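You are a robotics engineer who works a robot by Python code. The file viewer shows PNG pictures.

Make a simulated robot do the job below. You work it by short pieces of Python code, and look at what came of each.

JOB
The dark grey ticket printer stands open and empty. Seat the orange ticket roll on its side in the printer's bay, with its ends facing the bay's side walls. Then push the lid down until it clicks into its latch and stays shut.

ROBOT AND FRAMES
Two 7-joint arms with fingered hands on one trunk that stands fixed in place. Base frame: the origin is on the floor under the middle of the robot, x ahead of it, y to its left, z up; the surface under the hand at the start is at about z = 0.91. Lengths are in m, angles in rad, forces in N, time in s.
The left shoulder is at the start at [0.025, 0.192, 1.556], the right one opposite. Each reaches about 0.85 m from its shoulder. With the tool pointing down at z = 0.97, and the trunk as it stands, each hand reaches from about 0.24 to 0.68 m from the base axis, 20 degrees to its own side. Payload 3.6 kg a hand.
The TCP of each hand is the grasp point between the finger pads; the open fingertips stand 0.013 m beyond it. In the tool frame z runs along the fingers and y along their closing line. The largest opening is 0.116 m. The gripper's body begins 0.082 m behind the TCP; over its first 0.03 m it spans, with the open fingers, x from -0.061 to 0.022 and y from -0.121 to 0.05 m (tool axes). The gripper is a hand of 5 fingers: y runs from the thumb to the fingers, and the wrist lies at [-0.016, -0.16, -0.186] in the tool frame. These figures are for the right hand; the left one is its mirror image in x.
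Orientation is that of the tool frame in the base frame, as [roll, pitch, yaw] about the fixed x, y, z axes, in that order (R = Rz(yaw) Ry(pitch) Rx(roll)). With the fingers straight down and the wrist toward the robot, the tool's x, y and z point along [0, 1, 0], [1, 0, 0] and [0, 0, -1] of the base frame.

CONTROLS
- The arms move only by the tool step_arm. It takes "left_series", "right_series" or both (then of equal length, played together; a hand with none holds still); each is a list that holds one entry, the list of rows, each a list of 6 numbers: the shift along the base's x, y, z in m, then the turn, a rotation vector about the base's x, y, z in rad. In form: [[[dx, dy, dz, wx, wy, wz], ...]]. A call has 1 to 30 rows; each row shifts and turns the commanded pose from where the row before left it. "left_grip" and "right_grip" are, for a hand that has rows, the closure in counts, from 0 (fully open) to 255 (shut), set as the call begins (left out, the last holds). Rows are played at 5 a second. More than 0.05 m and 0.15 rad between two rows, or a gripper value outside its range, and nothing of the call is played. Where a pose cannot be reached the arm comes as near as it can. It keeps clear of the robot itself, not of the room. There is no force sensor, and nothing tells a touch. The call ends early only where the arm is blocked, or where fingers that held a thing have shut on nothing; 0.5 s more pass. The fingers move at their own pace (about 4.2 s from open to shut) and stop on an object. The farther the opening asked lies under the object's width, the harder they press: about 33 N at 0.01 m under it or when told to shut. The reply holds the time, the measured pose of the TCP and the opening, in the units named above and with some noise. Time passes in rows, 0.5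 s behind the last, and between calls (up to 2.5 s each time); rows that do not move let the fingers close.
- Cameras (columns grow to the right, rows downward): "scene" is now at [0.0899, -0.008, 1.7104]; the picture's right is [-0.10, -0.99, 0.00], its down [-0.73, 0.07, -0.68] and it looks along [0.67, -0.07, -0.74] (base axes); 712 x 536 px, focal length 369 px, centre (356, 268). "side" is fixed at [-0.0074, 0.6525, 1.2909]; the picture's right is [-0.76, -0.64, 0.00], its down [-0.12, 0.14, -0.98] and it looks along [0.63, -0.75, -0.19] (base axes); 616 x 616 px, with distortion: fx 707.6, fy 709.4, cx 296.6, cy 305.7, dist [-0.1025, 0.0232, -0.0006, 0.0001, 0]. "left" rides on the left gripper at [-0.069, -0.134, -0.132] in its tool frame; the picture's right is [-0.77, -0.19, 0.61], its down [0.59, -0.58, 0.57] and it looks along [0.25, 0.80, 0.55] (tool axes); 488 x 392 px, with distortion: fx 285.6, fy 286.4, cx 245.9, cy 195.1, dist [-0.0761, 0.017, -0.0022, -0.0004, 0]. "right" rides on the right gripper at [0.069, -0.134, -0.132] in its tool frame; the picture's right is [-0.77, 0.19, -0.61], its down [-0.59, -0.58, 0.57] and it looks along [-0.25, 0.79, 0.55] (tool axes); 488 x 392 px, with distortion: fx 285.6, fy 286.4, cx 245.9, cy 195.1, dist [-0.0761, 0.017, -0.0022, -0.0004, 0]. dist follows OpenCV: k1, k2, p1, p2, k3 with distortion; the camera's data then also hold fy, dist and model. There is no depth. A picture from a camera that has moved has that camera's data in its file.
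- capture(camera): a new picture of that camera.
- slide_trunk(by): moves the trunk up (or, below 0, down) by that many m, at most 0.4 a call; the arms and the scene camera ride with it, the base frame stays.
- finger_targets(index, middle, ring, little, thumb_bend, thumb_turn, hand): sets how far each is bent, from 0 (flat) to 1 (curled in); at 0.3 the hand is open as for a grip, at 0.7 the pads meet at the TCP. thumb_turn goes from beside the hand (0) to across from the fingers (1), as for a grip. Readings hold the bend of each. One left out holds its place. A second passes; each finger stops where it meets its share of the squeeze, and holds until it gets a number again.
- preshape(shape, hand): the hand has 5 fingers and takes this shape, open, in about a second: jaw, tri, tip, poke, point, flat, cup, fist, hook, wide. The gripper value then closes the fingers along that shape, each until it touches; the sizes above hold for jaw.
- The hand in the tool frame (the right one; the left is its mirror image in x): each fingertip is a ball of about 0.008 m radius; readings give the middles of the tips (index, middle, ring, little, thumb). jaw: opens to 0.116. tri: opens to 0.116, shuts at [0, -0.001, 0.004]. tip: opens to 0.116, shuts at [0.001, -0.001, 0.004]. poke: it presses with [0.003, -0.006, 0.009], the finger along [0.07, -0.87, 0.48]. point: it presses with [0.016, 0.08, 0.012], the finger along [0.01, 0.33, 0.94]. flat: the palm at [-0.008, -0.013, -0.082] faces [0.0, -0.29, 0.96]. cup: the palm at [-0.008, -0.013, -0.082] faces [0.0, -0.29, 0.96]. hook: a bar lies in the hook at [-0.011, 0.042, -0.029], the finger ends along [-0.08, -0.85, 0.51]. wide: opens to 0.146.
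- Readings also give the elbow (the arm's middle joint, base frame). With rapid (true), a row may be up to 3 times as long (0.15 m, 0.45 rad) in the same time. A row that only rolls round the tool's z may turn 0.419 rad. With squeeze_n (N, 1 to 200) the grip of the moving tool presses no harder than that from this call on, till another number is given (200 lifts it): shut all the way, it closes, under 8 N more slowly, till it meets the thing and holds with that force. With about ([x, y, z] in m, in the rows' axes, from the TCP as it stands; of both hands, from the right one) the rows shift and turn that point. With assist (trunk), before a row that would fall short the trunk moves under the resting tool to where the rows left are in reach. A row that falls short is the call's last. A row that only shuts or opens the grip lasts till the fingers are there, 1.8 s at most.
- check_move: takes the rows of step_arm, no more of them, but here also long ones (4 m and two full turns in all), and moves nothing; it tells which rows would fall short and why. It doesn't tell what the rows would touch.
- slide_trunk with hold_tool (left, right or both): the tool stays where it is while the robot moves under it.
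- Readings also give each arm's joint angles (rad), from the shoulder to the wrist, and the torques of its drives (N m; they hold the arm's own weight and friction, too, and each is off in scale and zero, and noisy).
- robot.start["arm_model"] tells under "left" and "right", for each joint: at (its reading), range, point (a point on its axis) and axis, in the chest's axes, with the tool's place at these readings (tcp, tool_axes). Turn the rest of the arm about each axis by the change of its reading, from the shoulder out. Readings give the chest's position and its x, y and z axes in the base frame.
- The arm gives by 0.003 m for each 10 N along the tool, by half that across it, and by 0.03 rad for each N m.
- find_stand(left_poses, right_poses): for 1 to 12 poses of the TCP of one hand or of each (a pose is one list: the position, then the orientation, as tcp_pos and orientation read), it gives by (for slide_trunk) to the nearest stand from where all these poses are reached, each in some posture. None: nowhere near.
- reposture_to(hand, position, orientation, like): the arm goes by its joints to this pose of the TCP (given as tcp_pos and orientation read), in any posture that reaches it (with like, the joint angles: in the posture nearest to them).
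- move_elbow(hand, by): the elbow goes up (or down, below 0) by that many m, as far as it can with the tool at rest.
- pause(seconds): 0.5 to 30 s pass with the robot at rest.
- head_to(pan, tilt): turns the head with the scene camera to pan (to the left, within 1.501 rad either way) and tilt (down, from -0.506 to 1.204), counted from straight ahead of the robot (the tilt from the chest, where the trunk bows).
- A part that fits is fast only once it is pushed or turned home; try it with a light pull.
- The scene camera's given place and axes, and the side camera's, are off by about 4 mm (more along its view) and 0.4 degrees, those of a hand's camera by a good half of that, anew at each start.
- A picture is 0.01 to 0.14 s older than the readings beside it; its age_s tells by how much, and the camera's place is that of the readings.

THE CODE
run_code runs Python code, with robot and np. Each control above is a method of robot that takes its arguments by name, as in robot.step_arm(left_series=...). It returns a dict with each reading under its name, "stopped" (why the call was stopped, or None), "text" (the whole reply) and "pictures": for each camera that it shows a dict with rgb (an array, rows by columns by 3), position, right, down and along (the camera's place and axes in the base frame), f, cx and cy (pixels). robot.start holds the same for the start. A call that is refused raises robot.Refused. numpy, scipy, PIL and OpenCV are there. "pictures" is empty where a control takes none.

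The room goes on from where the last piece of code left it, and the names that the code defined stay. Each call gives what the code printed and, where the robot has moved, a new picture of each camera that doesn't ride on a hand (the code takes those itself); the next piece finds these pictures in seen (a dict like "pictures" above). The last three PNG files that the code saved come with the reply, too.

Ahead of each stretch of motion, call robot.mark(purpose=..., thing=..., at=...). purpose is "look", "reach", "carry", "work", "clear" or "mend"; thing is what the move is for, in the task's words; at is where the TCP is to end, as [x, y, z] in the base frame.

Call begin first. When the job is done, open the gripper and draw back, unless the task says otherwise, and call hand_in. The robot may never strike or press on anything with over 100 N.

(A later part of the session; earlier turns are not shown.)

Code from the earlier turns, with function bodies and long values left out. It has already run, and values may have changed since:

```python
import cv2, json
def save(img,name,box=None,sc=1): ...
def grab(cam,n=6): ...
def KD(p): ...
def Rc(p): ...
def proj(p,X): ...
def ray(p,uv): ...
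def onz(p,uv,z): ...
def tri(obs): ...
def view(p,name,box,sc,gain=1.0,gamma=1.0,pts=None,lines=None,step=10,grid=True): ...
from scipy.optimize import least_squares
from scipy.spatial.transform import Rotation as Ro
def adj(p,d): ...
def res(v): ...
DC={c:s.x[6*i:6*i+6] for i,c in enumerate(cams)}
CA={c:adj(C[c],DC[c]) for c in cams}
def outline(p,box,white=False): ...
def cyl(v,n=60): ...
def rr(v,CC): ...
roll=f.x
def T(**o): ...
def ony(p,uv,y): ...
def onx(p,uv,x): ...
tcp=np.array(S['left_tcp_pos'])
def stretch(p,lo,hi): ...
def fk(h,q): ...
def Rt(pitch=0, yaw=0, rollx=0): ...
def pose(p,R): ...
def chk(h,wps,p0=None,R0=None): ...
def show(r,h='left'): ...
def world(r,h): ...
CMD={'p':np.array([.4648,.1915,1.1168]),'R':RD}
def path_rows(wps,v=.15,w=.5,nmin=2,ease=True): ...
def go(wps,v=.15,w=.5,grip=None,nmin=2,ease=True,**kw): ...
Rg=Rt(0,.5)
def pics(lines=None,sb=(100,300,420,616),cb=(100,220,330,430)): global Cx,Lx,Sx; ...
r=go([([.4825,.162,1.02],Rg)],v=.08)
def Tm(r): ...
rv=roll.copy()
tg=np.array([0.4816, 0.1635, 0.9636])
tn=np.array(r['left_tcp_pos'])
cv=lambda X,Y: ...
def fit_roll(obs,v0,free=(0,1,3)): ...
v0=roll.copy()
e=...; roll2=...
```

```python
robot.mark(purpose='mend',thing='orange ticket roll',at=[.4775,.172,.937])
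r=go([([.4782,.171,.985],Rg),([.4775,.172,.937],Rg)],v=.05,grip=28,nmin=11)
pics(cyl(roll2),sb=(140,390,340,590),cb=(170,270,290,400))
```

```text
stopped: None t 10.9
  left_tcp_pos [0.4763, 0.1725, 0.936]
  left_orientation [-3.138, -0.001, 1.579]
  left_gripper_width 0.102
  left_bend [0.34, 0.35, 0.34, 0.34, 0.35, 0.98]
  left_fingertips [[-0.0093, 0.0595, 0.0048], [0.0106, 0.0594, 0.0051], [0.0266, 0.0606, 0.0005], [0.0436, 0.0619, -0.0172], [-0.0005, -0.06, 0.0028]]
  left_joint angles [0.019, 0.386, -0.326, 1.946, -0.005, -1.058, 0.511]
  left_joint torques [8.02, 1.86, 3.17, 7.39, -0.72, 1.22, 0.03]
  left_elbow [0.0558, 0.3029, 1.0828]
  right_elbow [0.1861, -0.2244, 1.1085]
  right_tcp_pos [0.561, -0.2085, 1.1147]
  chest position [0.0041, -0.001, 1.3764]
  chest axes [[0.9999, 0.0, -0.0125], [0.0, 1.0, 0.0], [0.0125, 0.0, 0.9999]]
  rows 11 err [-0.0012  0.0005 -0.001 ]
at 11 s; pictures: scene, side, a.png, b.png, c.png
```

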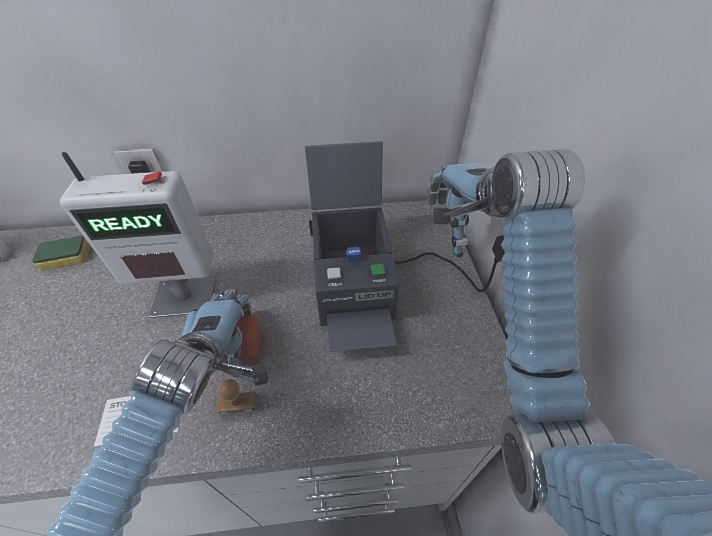

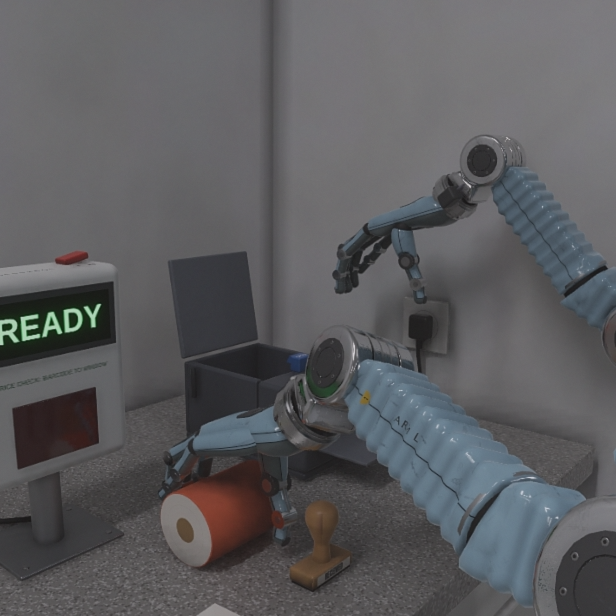

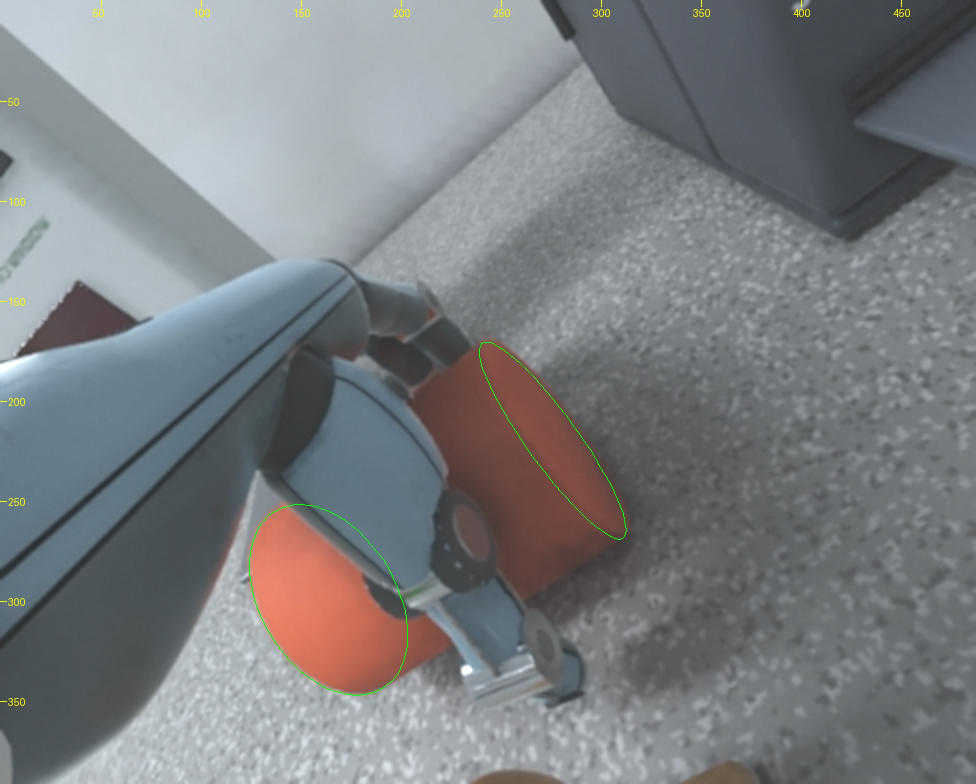

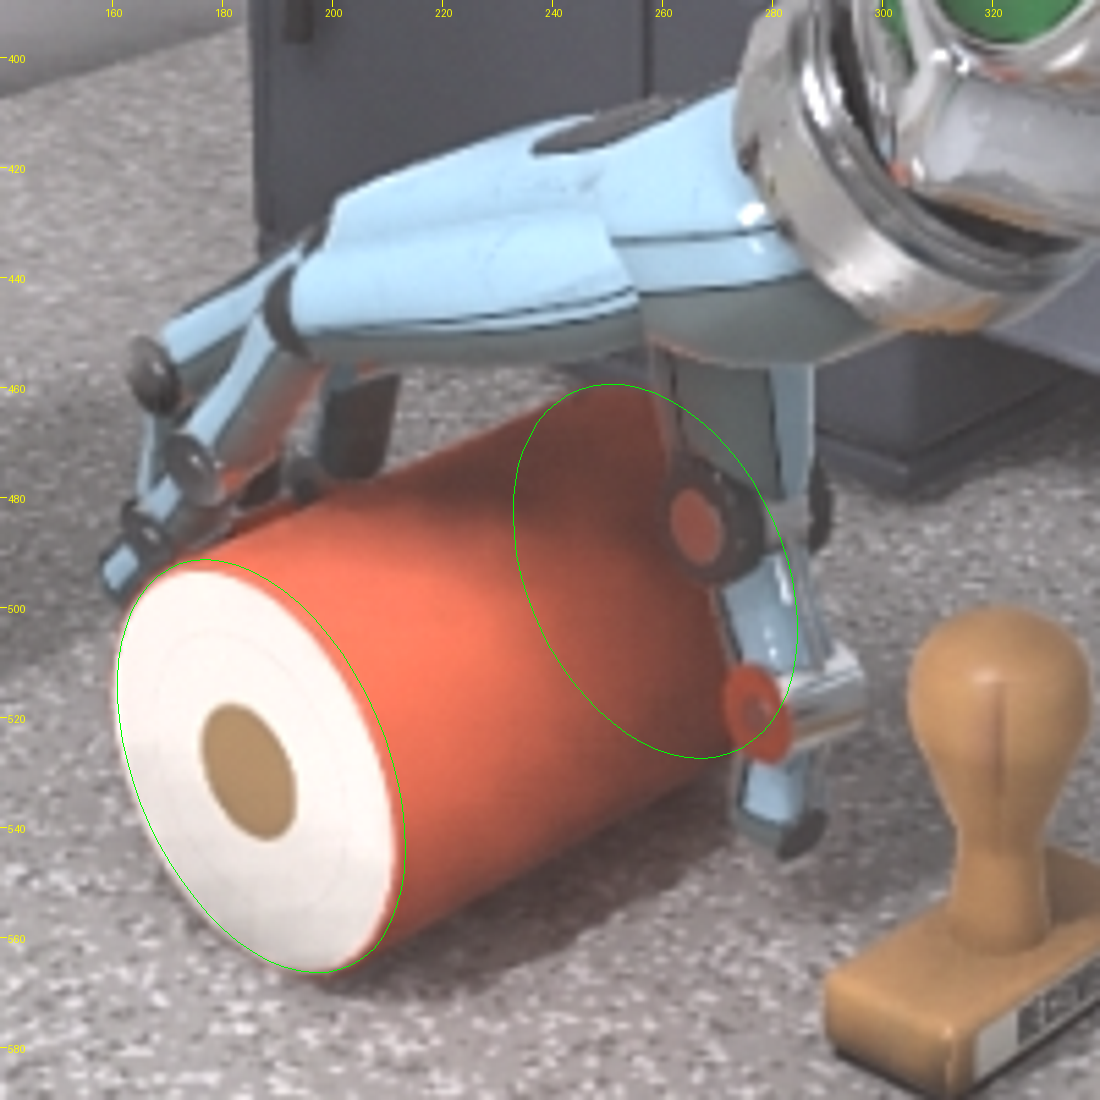

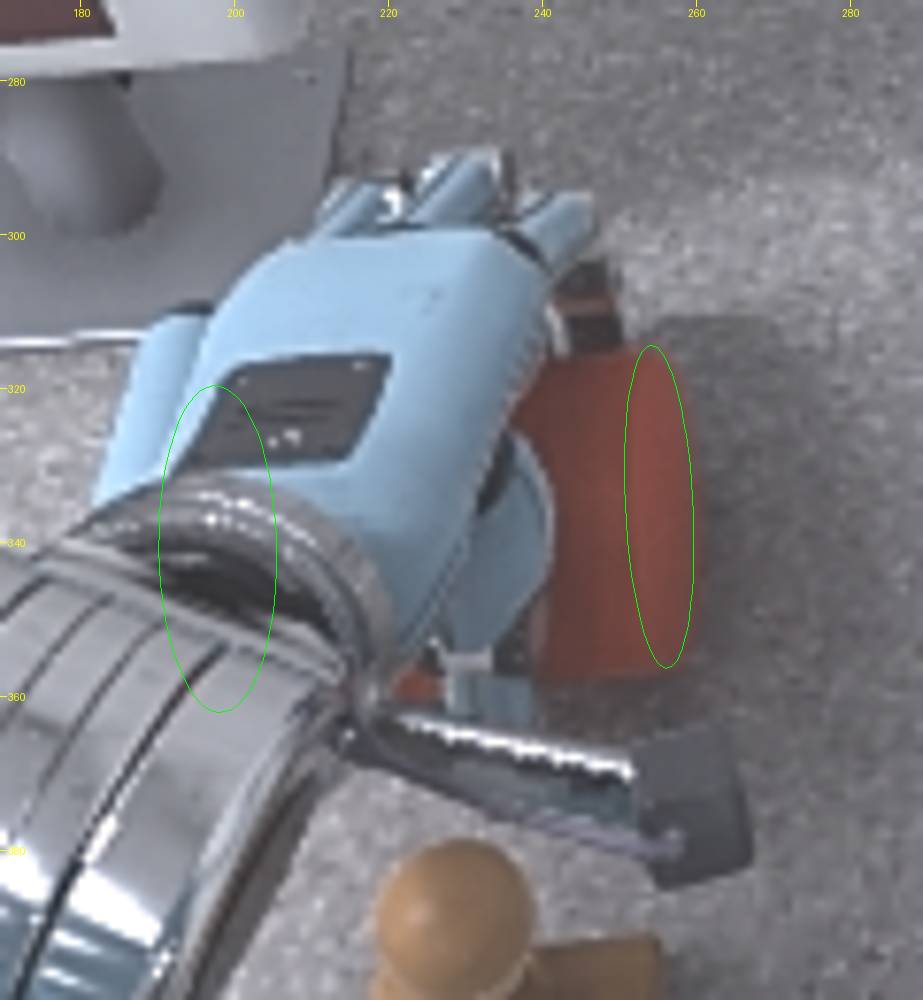

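```python
robot.mark(purpose='reach',thing='orange ticket roll',at=[.4775,.172,.937])
r=robot.step_arm(left_series=[[[0,0,0,0,0,0]]],left_grip=255,squeeze_n=200); show(r)
pics(cyl(roll2),sb=(140,390,340,590),cb=(170,270,290,400))
```

```text
stopped: None t 12.6
  left_tcp_pos [0.4762, 0.1726, 0.9359]
  left_orientation [-3.138, -0.003, 1.579]
  left_gripper_width 0.0782
  left_bend [0.44, 0.44, 0.44, 0.46, 0.42, 0.99]
  left_fingertips [[-0.0082, 0.0447, 0.0049], [0.0095, 0.0459, 0.0054], [0.0282, 0.0465, 0.0008], [0.0434, 0.0464, -0.0162], [-0.0006, -0.0481, 0.005]]
  left_joint angles [0.019, 0.384, -0.326, 1.946, -0.007, -1.058, 0.511]
  left_joint torques [8.82, 2.52, 4.02, 7.54, -0.79, 1.27, 0.04]
  left_elbow [0.0558, 0.3029, 1.0828]
  right_elbow [0.1861, -0.2244, 1.1085]
  right_tcp_pos [0.5611, -0.2085, 1.1147]
  chest position [0.0042, -0.001, 1.3764]
  chest axes [[0.9999, 0.0, -0.0126], [0.0, 1.0, 0.0], [0.0126, 0.0, 0.9999]]
at 13 s; pictures: scene, side, a.png, b.png, c.png
```

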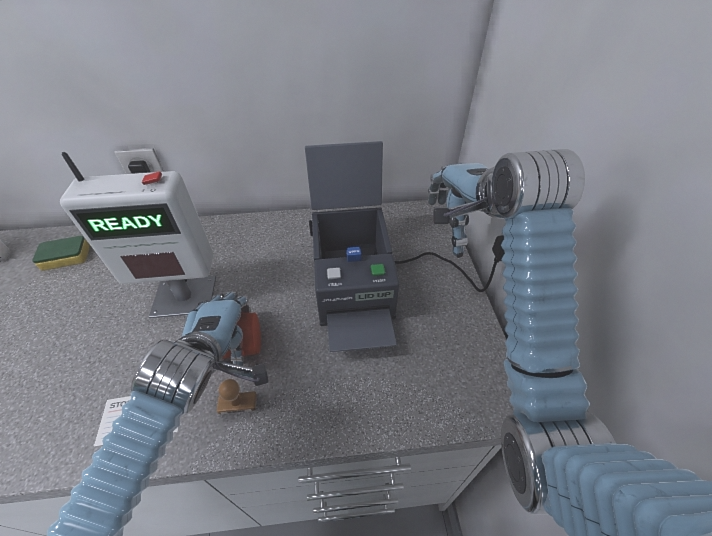

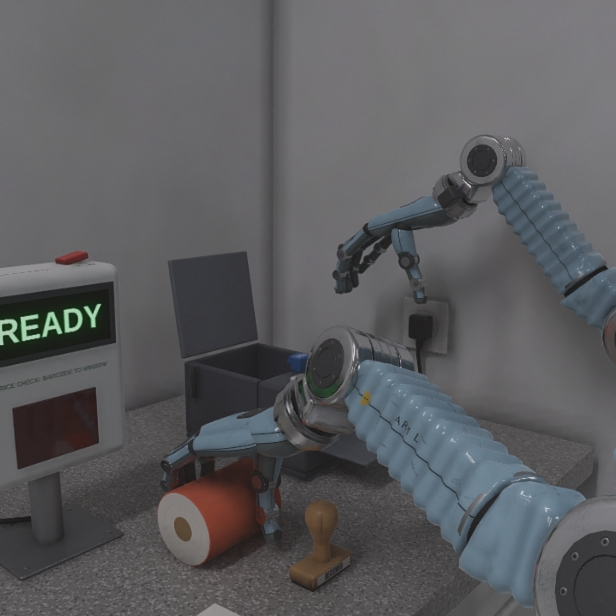

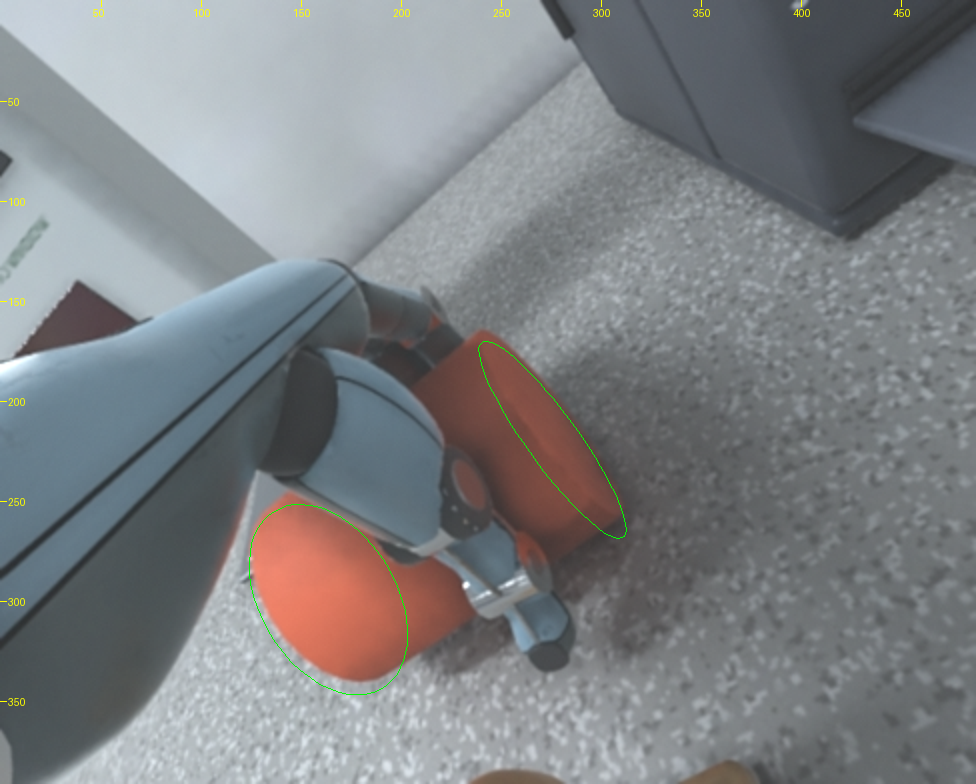

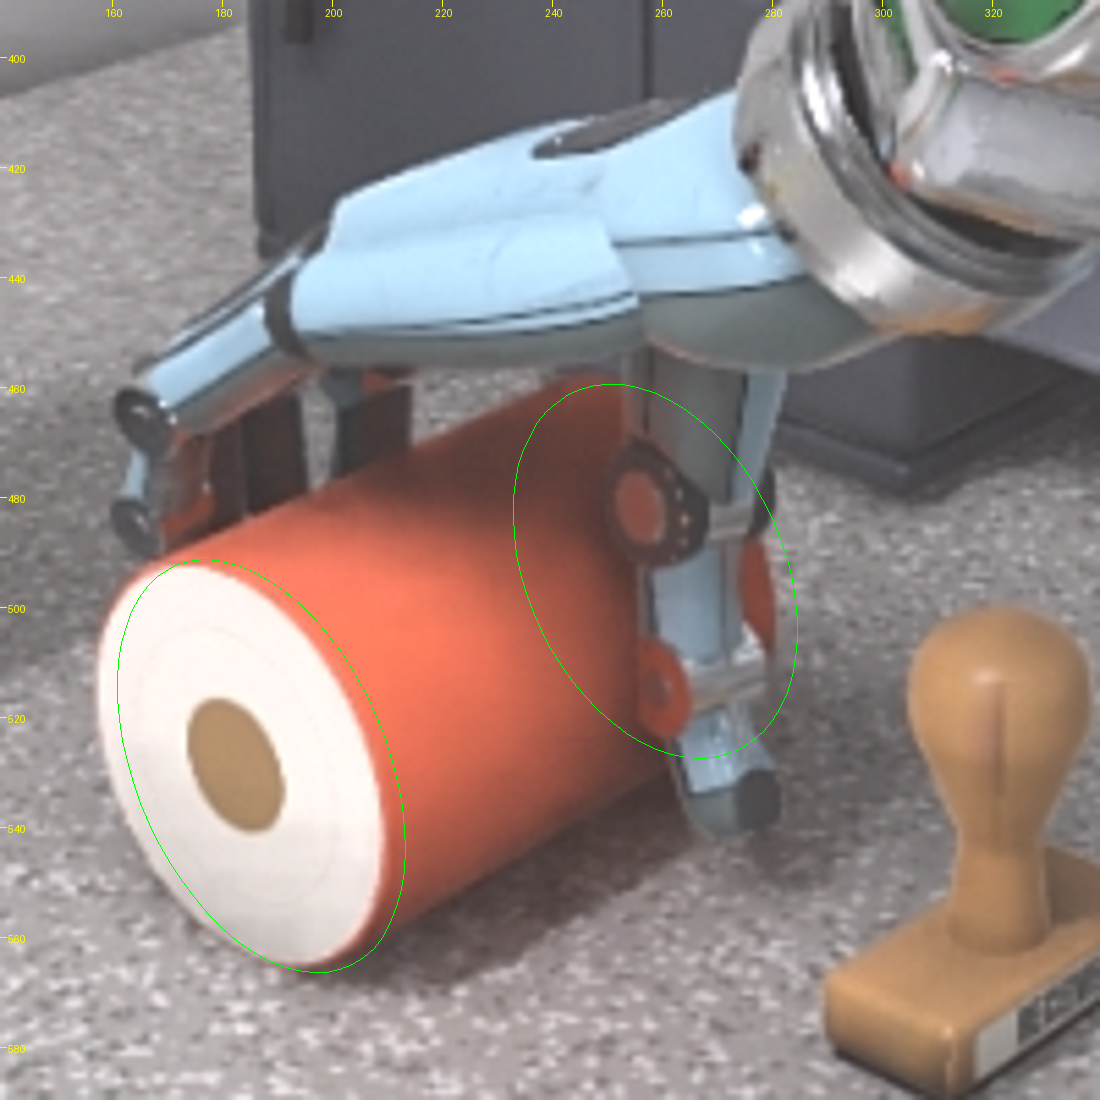

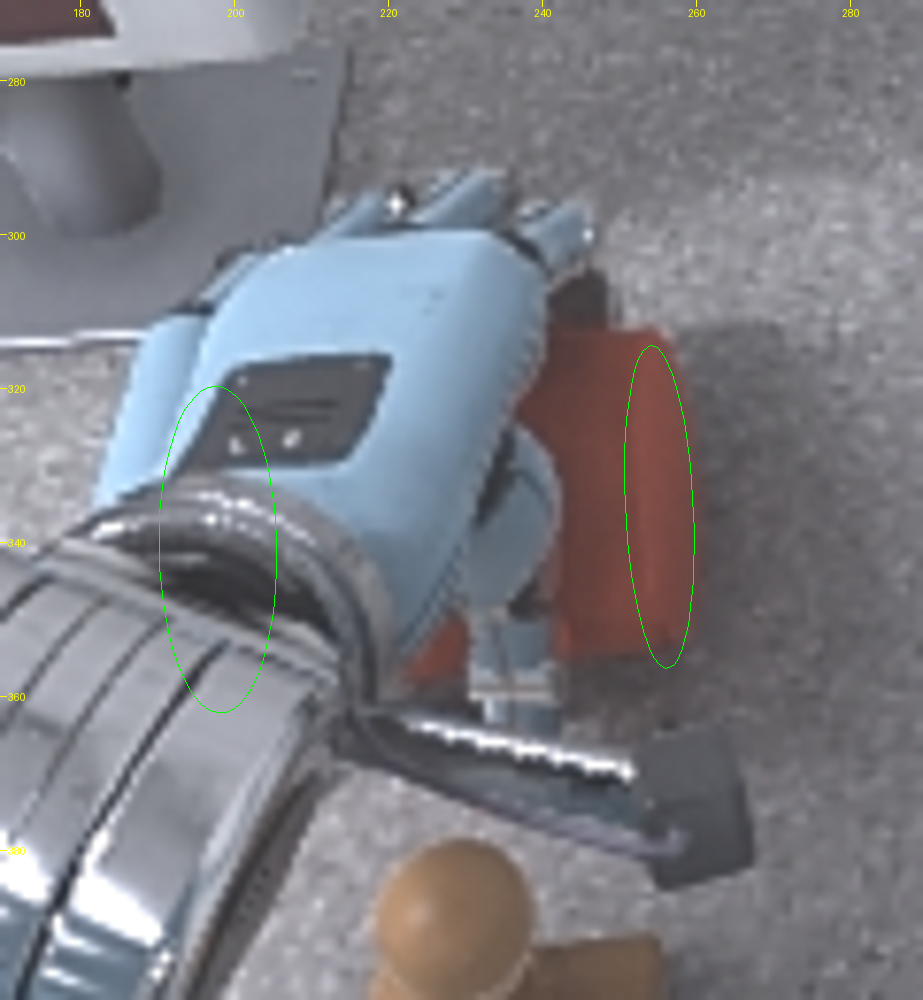

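```python
robot.mark(purpose='carry',thing='orange ticket roll',at=[.655,-.075,.97])
Lg=Lx;Sg=Sx;Cg=Cx;rg=r
r=go([([.4775,.170,1.0],Rg)],v=.06)
rv=roll2.copy(); rv[:3]=np.array(r['left_tcp_pos'])+[.0065,.0213,.0115]
pics(cyl(rv),sb=(140,325,340,525),cb=(160,240,290,370))
```

```text
stopped: None t 14.5
  left_tcp_pos [0.4778, 0.1696, 1.0003]
  left_orientation [-3.139, 0.002, 1.579]
  left_gripper_width 0.0861
  left_bend [0.44, 0.44, 0.44, 0.46, 0.42, 0.99]
  left_fingertips [[-0.0082, 0.0447, 0.0049], [0.0095, 0.0459, 0.0054], [0.0282, 0.0465, 0.0008], [0.044, 0.0462, -0.016], [-0.0002, -0.0472, 0.0058]]
  left_joint angles [0.082, 0.403, -0.286, 2.105, 0.056, -1.269, 0.49]
  left_joint torques [10.42, 2.47, 4.23, 8.05, -0.98, 1.52, -0.02]
  left_elbow [0.0735, 0.3075, 1.0868]
  right_elbow [0.1861, -0.2244, 1.1085]
  right_tcp_pos [0.5613, -0.2084, 1.1146]
  chest position [0.0045, -0.0009, 1.3764]
  chest axes [[0.9999, 0.0, -0.0128], [0.0, 1.0, -0.0001], [0.0128, 0.0001, 0.9999]]
  rows 8 err [ 0.0003 -0.0004  0.0003]
at 15 s; pictures: scene, side, a.png, b.png, c.png
```

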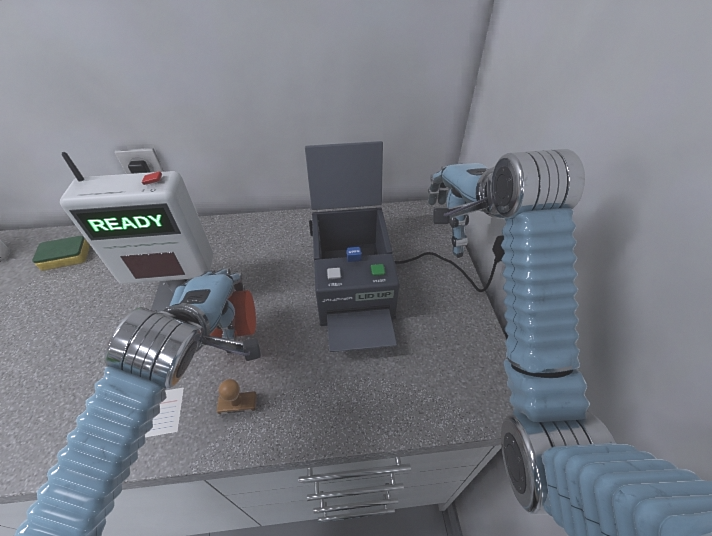

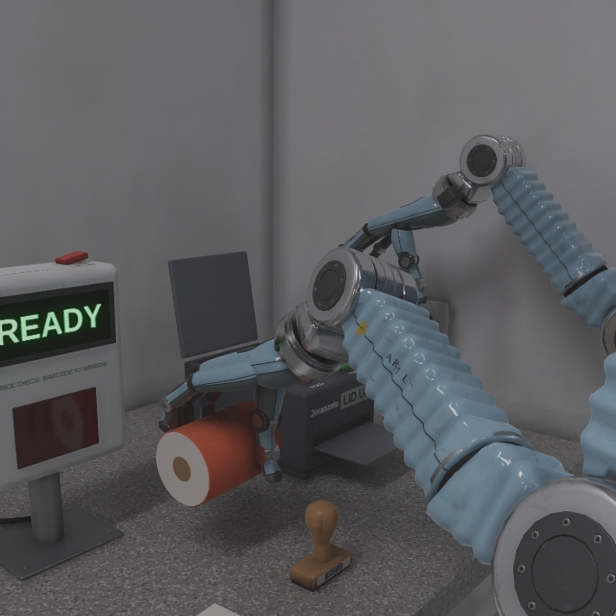

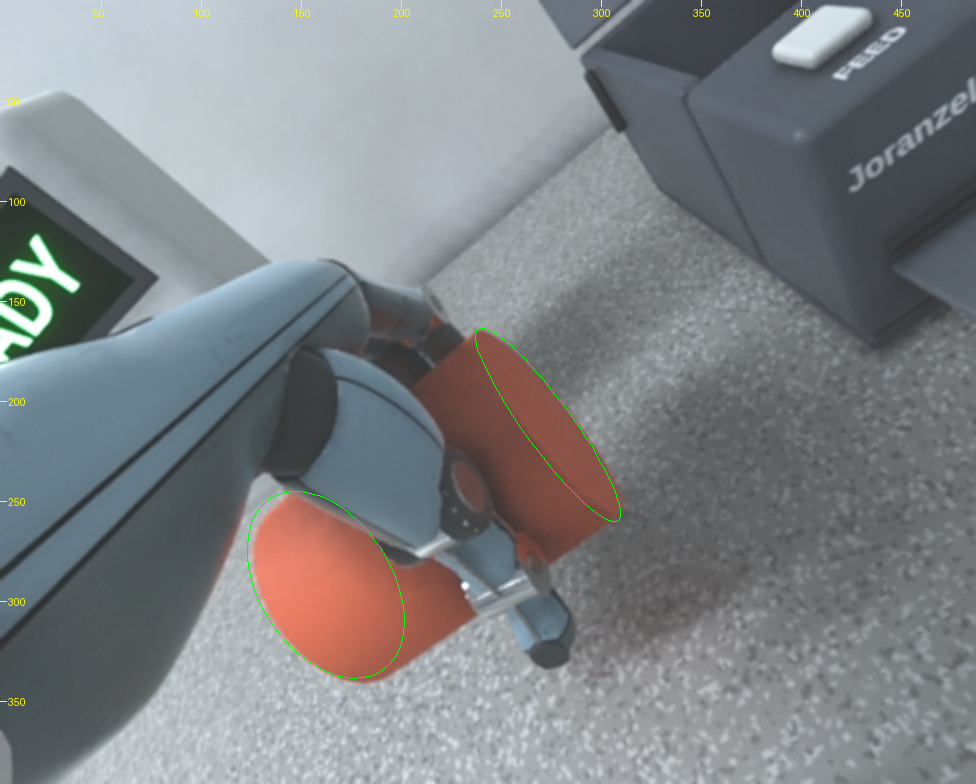

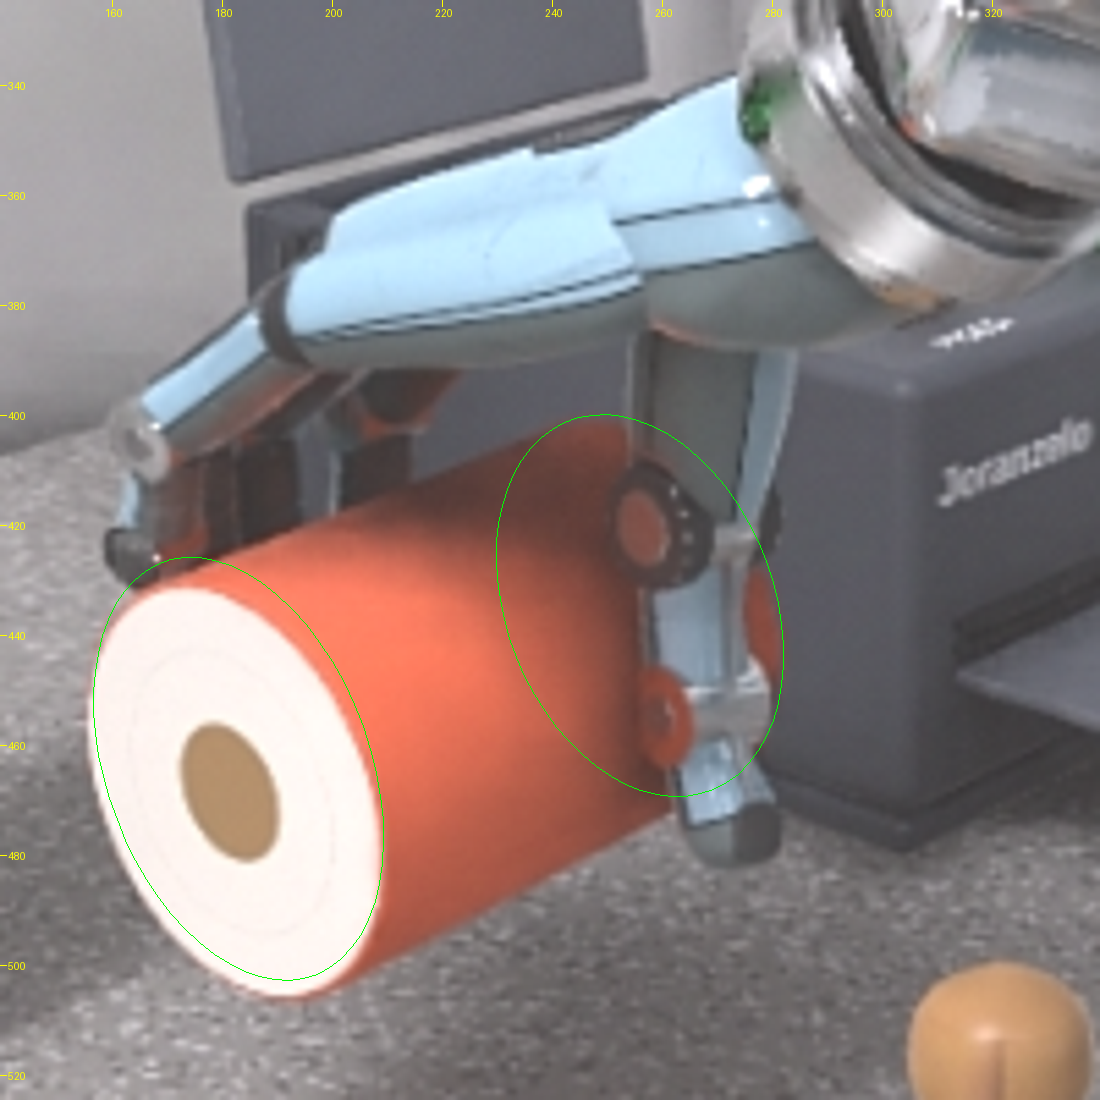

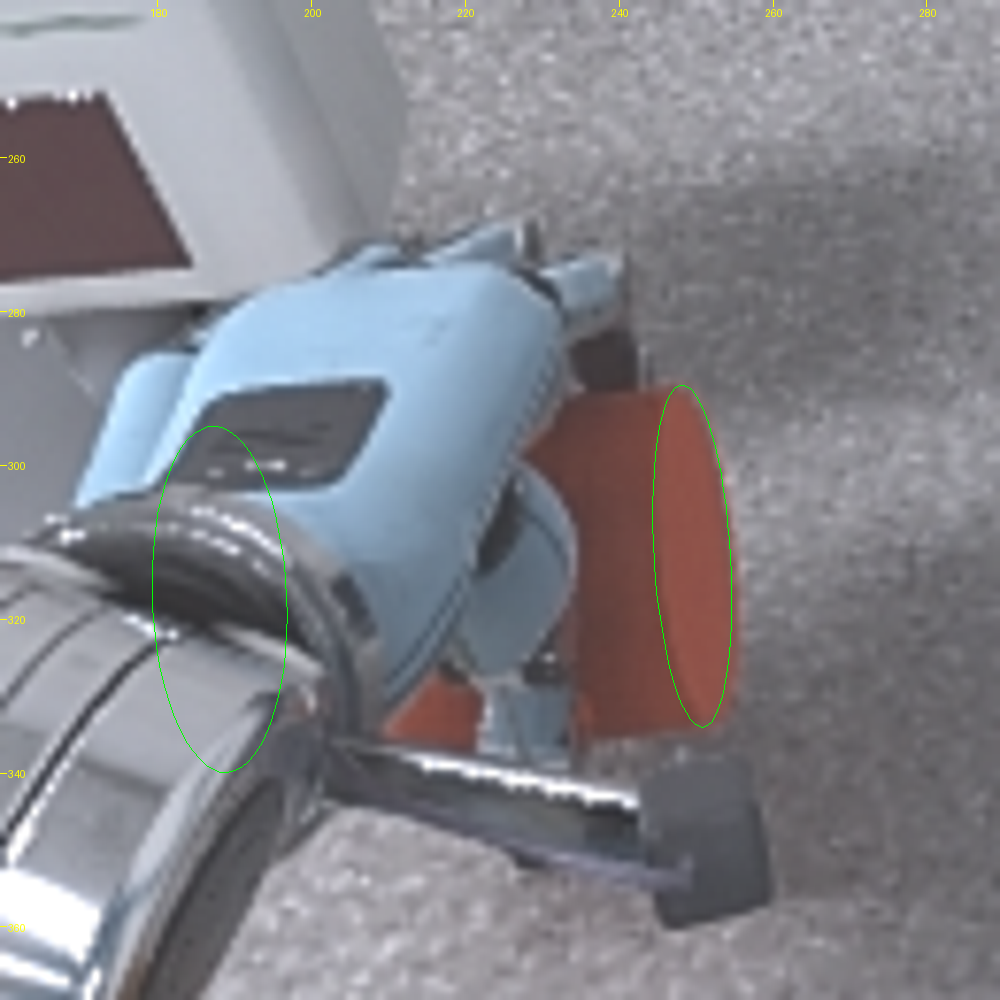

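```python
Rp=Rt(-3,0.3,1.0)
wps=[([.485,.15,1.07],Rg),([.56,.075,1.103],Rt(-1.5,.4,.5)),([.638,-.01,1.108],Rp),([.655,-.074,1.095],Rp)]
rows=path_rows(wps,v=.14)
c=robot.check_move(left_series=[rows]);print(len(rows),c['text'])
if 'every row is in reach' in c['text']:
    robot.mark(purpose='carry',thing='orange ticket roll',at=[.655,-.075,.97])
    r=go(wps,v=.14)
    rv[:3]=np.array(r['left_tcp_pos'])+[.006,.0213,.0105]
    bay=[np.array([[.589,.017,1.0235],[.7225,.017,1.0235],[.7225,-.114,1.0235],[.589,-.114,1.0235],[.589,.017,1.0235]])]
    pics(cyl(rv)+bay,sb=(160,200,380,420),cb=(280,120,460,300))
```

```text
18 every row is in reach
left fingertips at the last pose, as now bent (base frame): [[0.7, -0.081, 1.092], [0.701, -0.063, 1.092], [0.702, -0.045, 1.098], [0.7, -0.029, 1.114], [0.608, -0.074, 1.086]]
stopped: None t 18.7
  left_tcp_pos [0.6557, -0.0735, 1.0949]
  left_orientation [3.092, -0.015, 1.577]
  left_gripper_width 0.0783
  left_bend [0.44, 0.44, 0.44, 0.46, 0.42, 0.99]
  left_fingertips [[-0.0082, 0.0447, 0.0049], [0.01, 0.0458, 0.0041], [0.0281, 0.0464, 0.0006], [0.044, 0.0462, -0.016], [-0.0003, -0.0489, 0.0057]]
  left_joint angles [1.002, 0.117, -0.73, 1.239, 0.045, -1.307, 0.96]
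  left_joint torques [19.04, 1.32, 5.72, 6.95, -1.68, 1.1, 0.03]
  left_elbow [0.3074, 0.1604, 1.217]
  right_elbow [0.1861, -0.2244, 1.1085]
  right_tcp_pos [0.5615, -0.2086, 1.1145]
  chest position [0.0046, -0.0012, 1.3765]
  chest axes [[0.9999, 0.0, -0.0129], [0.0, 1.0, 0.0001], [0.0129, -0.0001, 0.9999]]
  rows 18 err [ 0.0007  0.0005 -0.0001]
at 19 s; pictures: scene, side, a.png, b.png, c.png
```

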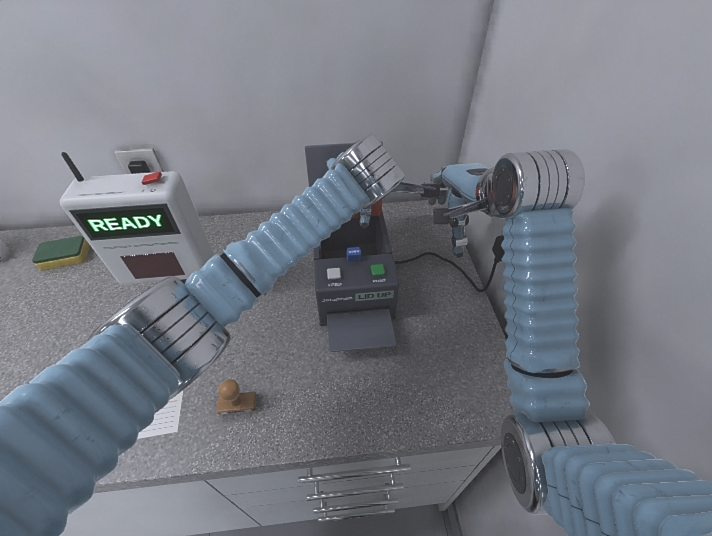

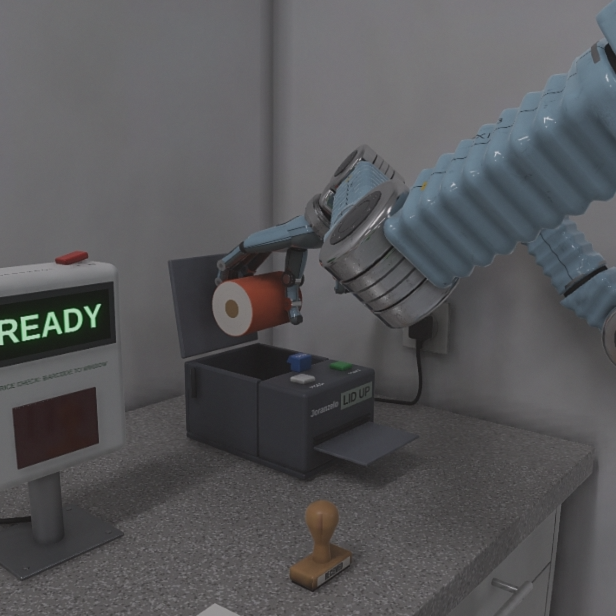

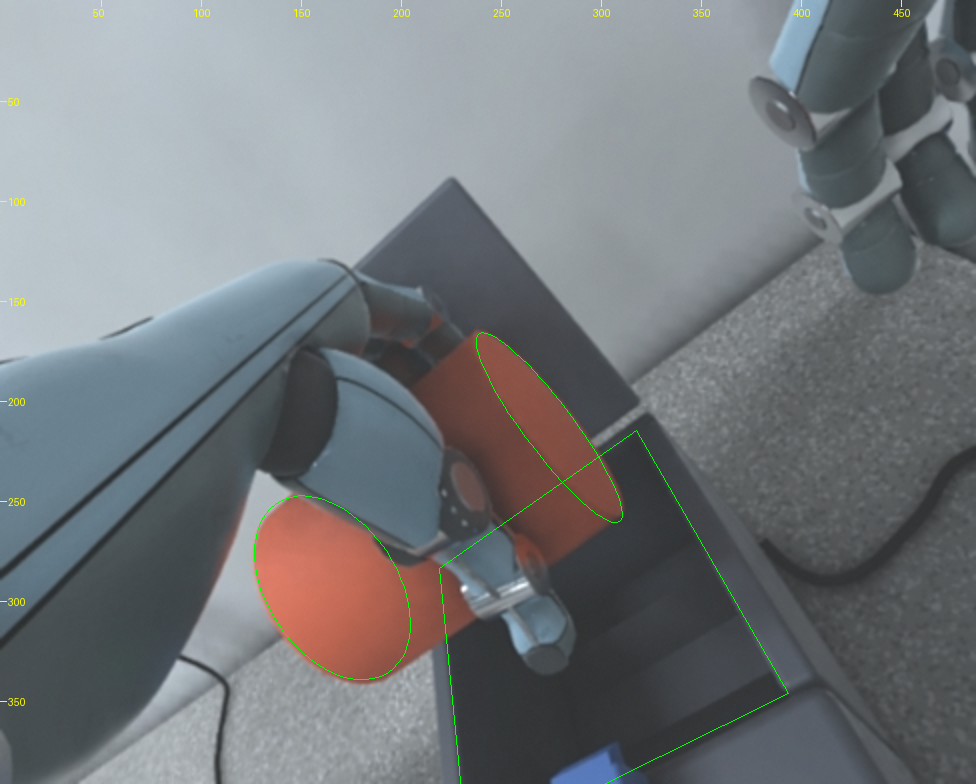

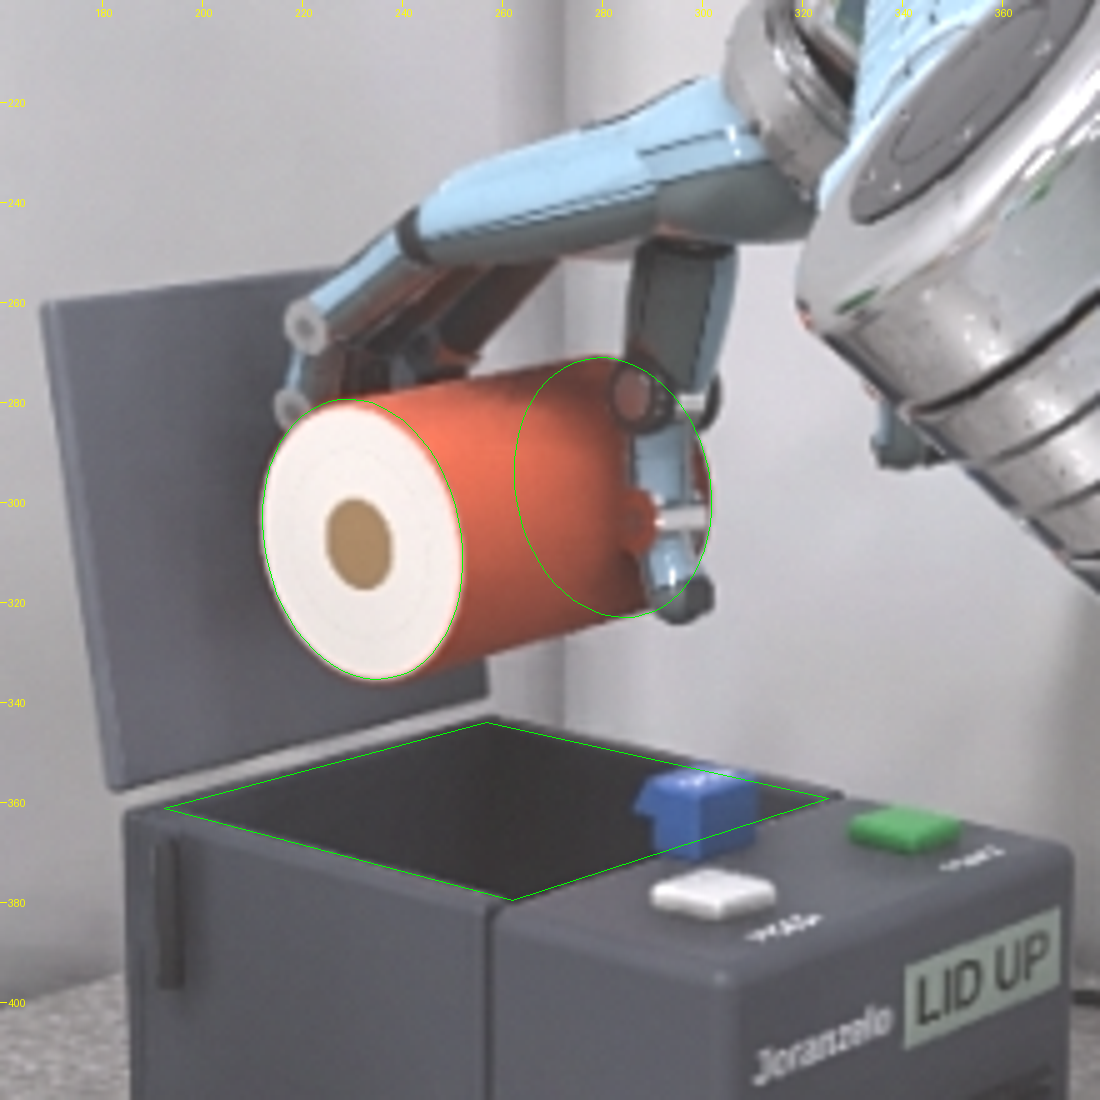

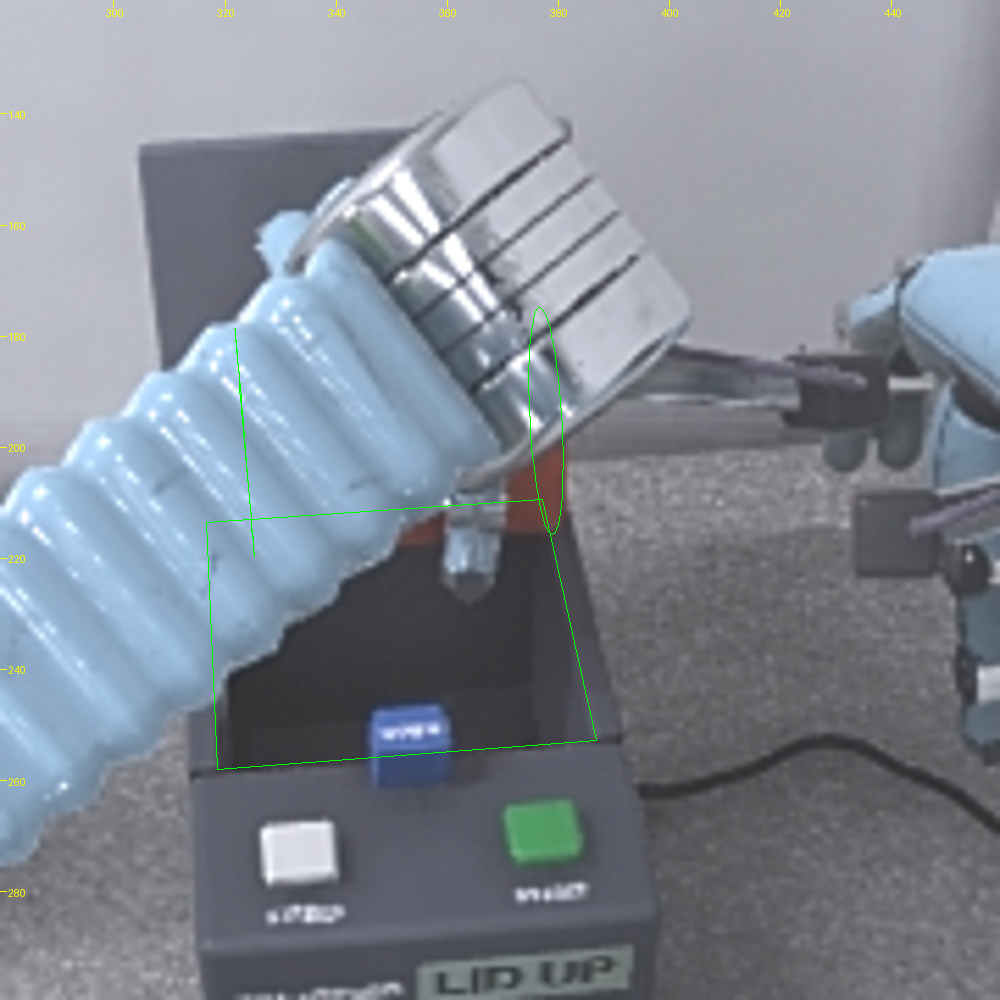

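```python
Rx=adj(grab('right',4),DC['right'])
p,R=Tm(r)
HP={'thtip':[0,-.048,.005],'thdip':[0,-.039,-.017],'thpip':[0,-.039,-.054],'thbase':[0,-.043,-.085],'ipip':[-.013,.051,-.046],'idip':[-.010,.052,-.017],'mpip':[.009,.062,-.050],'mdip':[.010,.058,-.017],'rpip':[.03,.060,-.055],'lpip':[.046,.050,-.057],'heel':[.025,-.07,-.09],'heel2':[.025,-.11,-.10]}
HW=np.array([p+R@np.array(v) for v in HP.values()])
view(Rx,'a.png',(0,0,260,300),4,gain=2,step=20,pts=HW)
view(Sx,'b.png',(200,215,340,340),8,gain=2.5,step=10,pts=HW)
view(Lx,'c.png',(100,110,330,392),4,gain=2,step=20,pts=HW)
for uv in [(300,248),(315,248)]:
    for y in (0,.02,.04): print(uv,y,R.T@(ony(Sx,uv,p[1]+y)-p))
for n,uv in [('a',(280,42)),('b',(292,38.5)),('c',(305,33)),('d',(315,26)),('e',(245,68))]:
    print(n,[ony(CA['side'],uv,tcp[1]+y)-tcp for y in (-.01,.01,.03)])
```

```text
(300, 248) 0 [ 0.0017 -0.0485 -0.0913]
(300, 248) 0.02 [ 0.0218 -0.065  -0.0947]
(300, 248) 0.04 [ 0.042  -0.0815 -0.0981]
(315, 248) 0 [ 0.0018 -0.0742 -0.0945]
(315, 248) 0.02 [ 0.022  -0.09   -0.0979]
(315, 248) 0.04 [ 0.0421 -0.1058 -0.1012]
a [array([-0.0528, -0.01  ,  0.0997]), array([-0.0706,  0.01  ,  0.0951]), array([-0.0884,  0.03  ,  0.0906])]
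b [array([-0.0663, -0.01  ,  0.1011]), array([-0.0835,  0.01  ,  0.0965]), array([-0.1008,  0.03  ,  0.0919])]
c [array([-0.0805, -0.01  ,  0.104 ]), array([-0.0972,  0.01  ,  0.0993]), array([-0.1138,  0.03  ,  0.0946])]
d [array([-0.0912, -0.01  ,  0.1084]), array([-0.1073,  0.01  ,  0.1035]), array([-0.1235,  0.03  ,  0.0986])]
e [array([-0.0108, -0.01  ,  0.0816]), array([-0.0304,  0.01  ,  0.0778]), array([-0.05  ,  0.03  ,  0.0741])]
at 19 s; pictures: a.png, b.png, c.png
```

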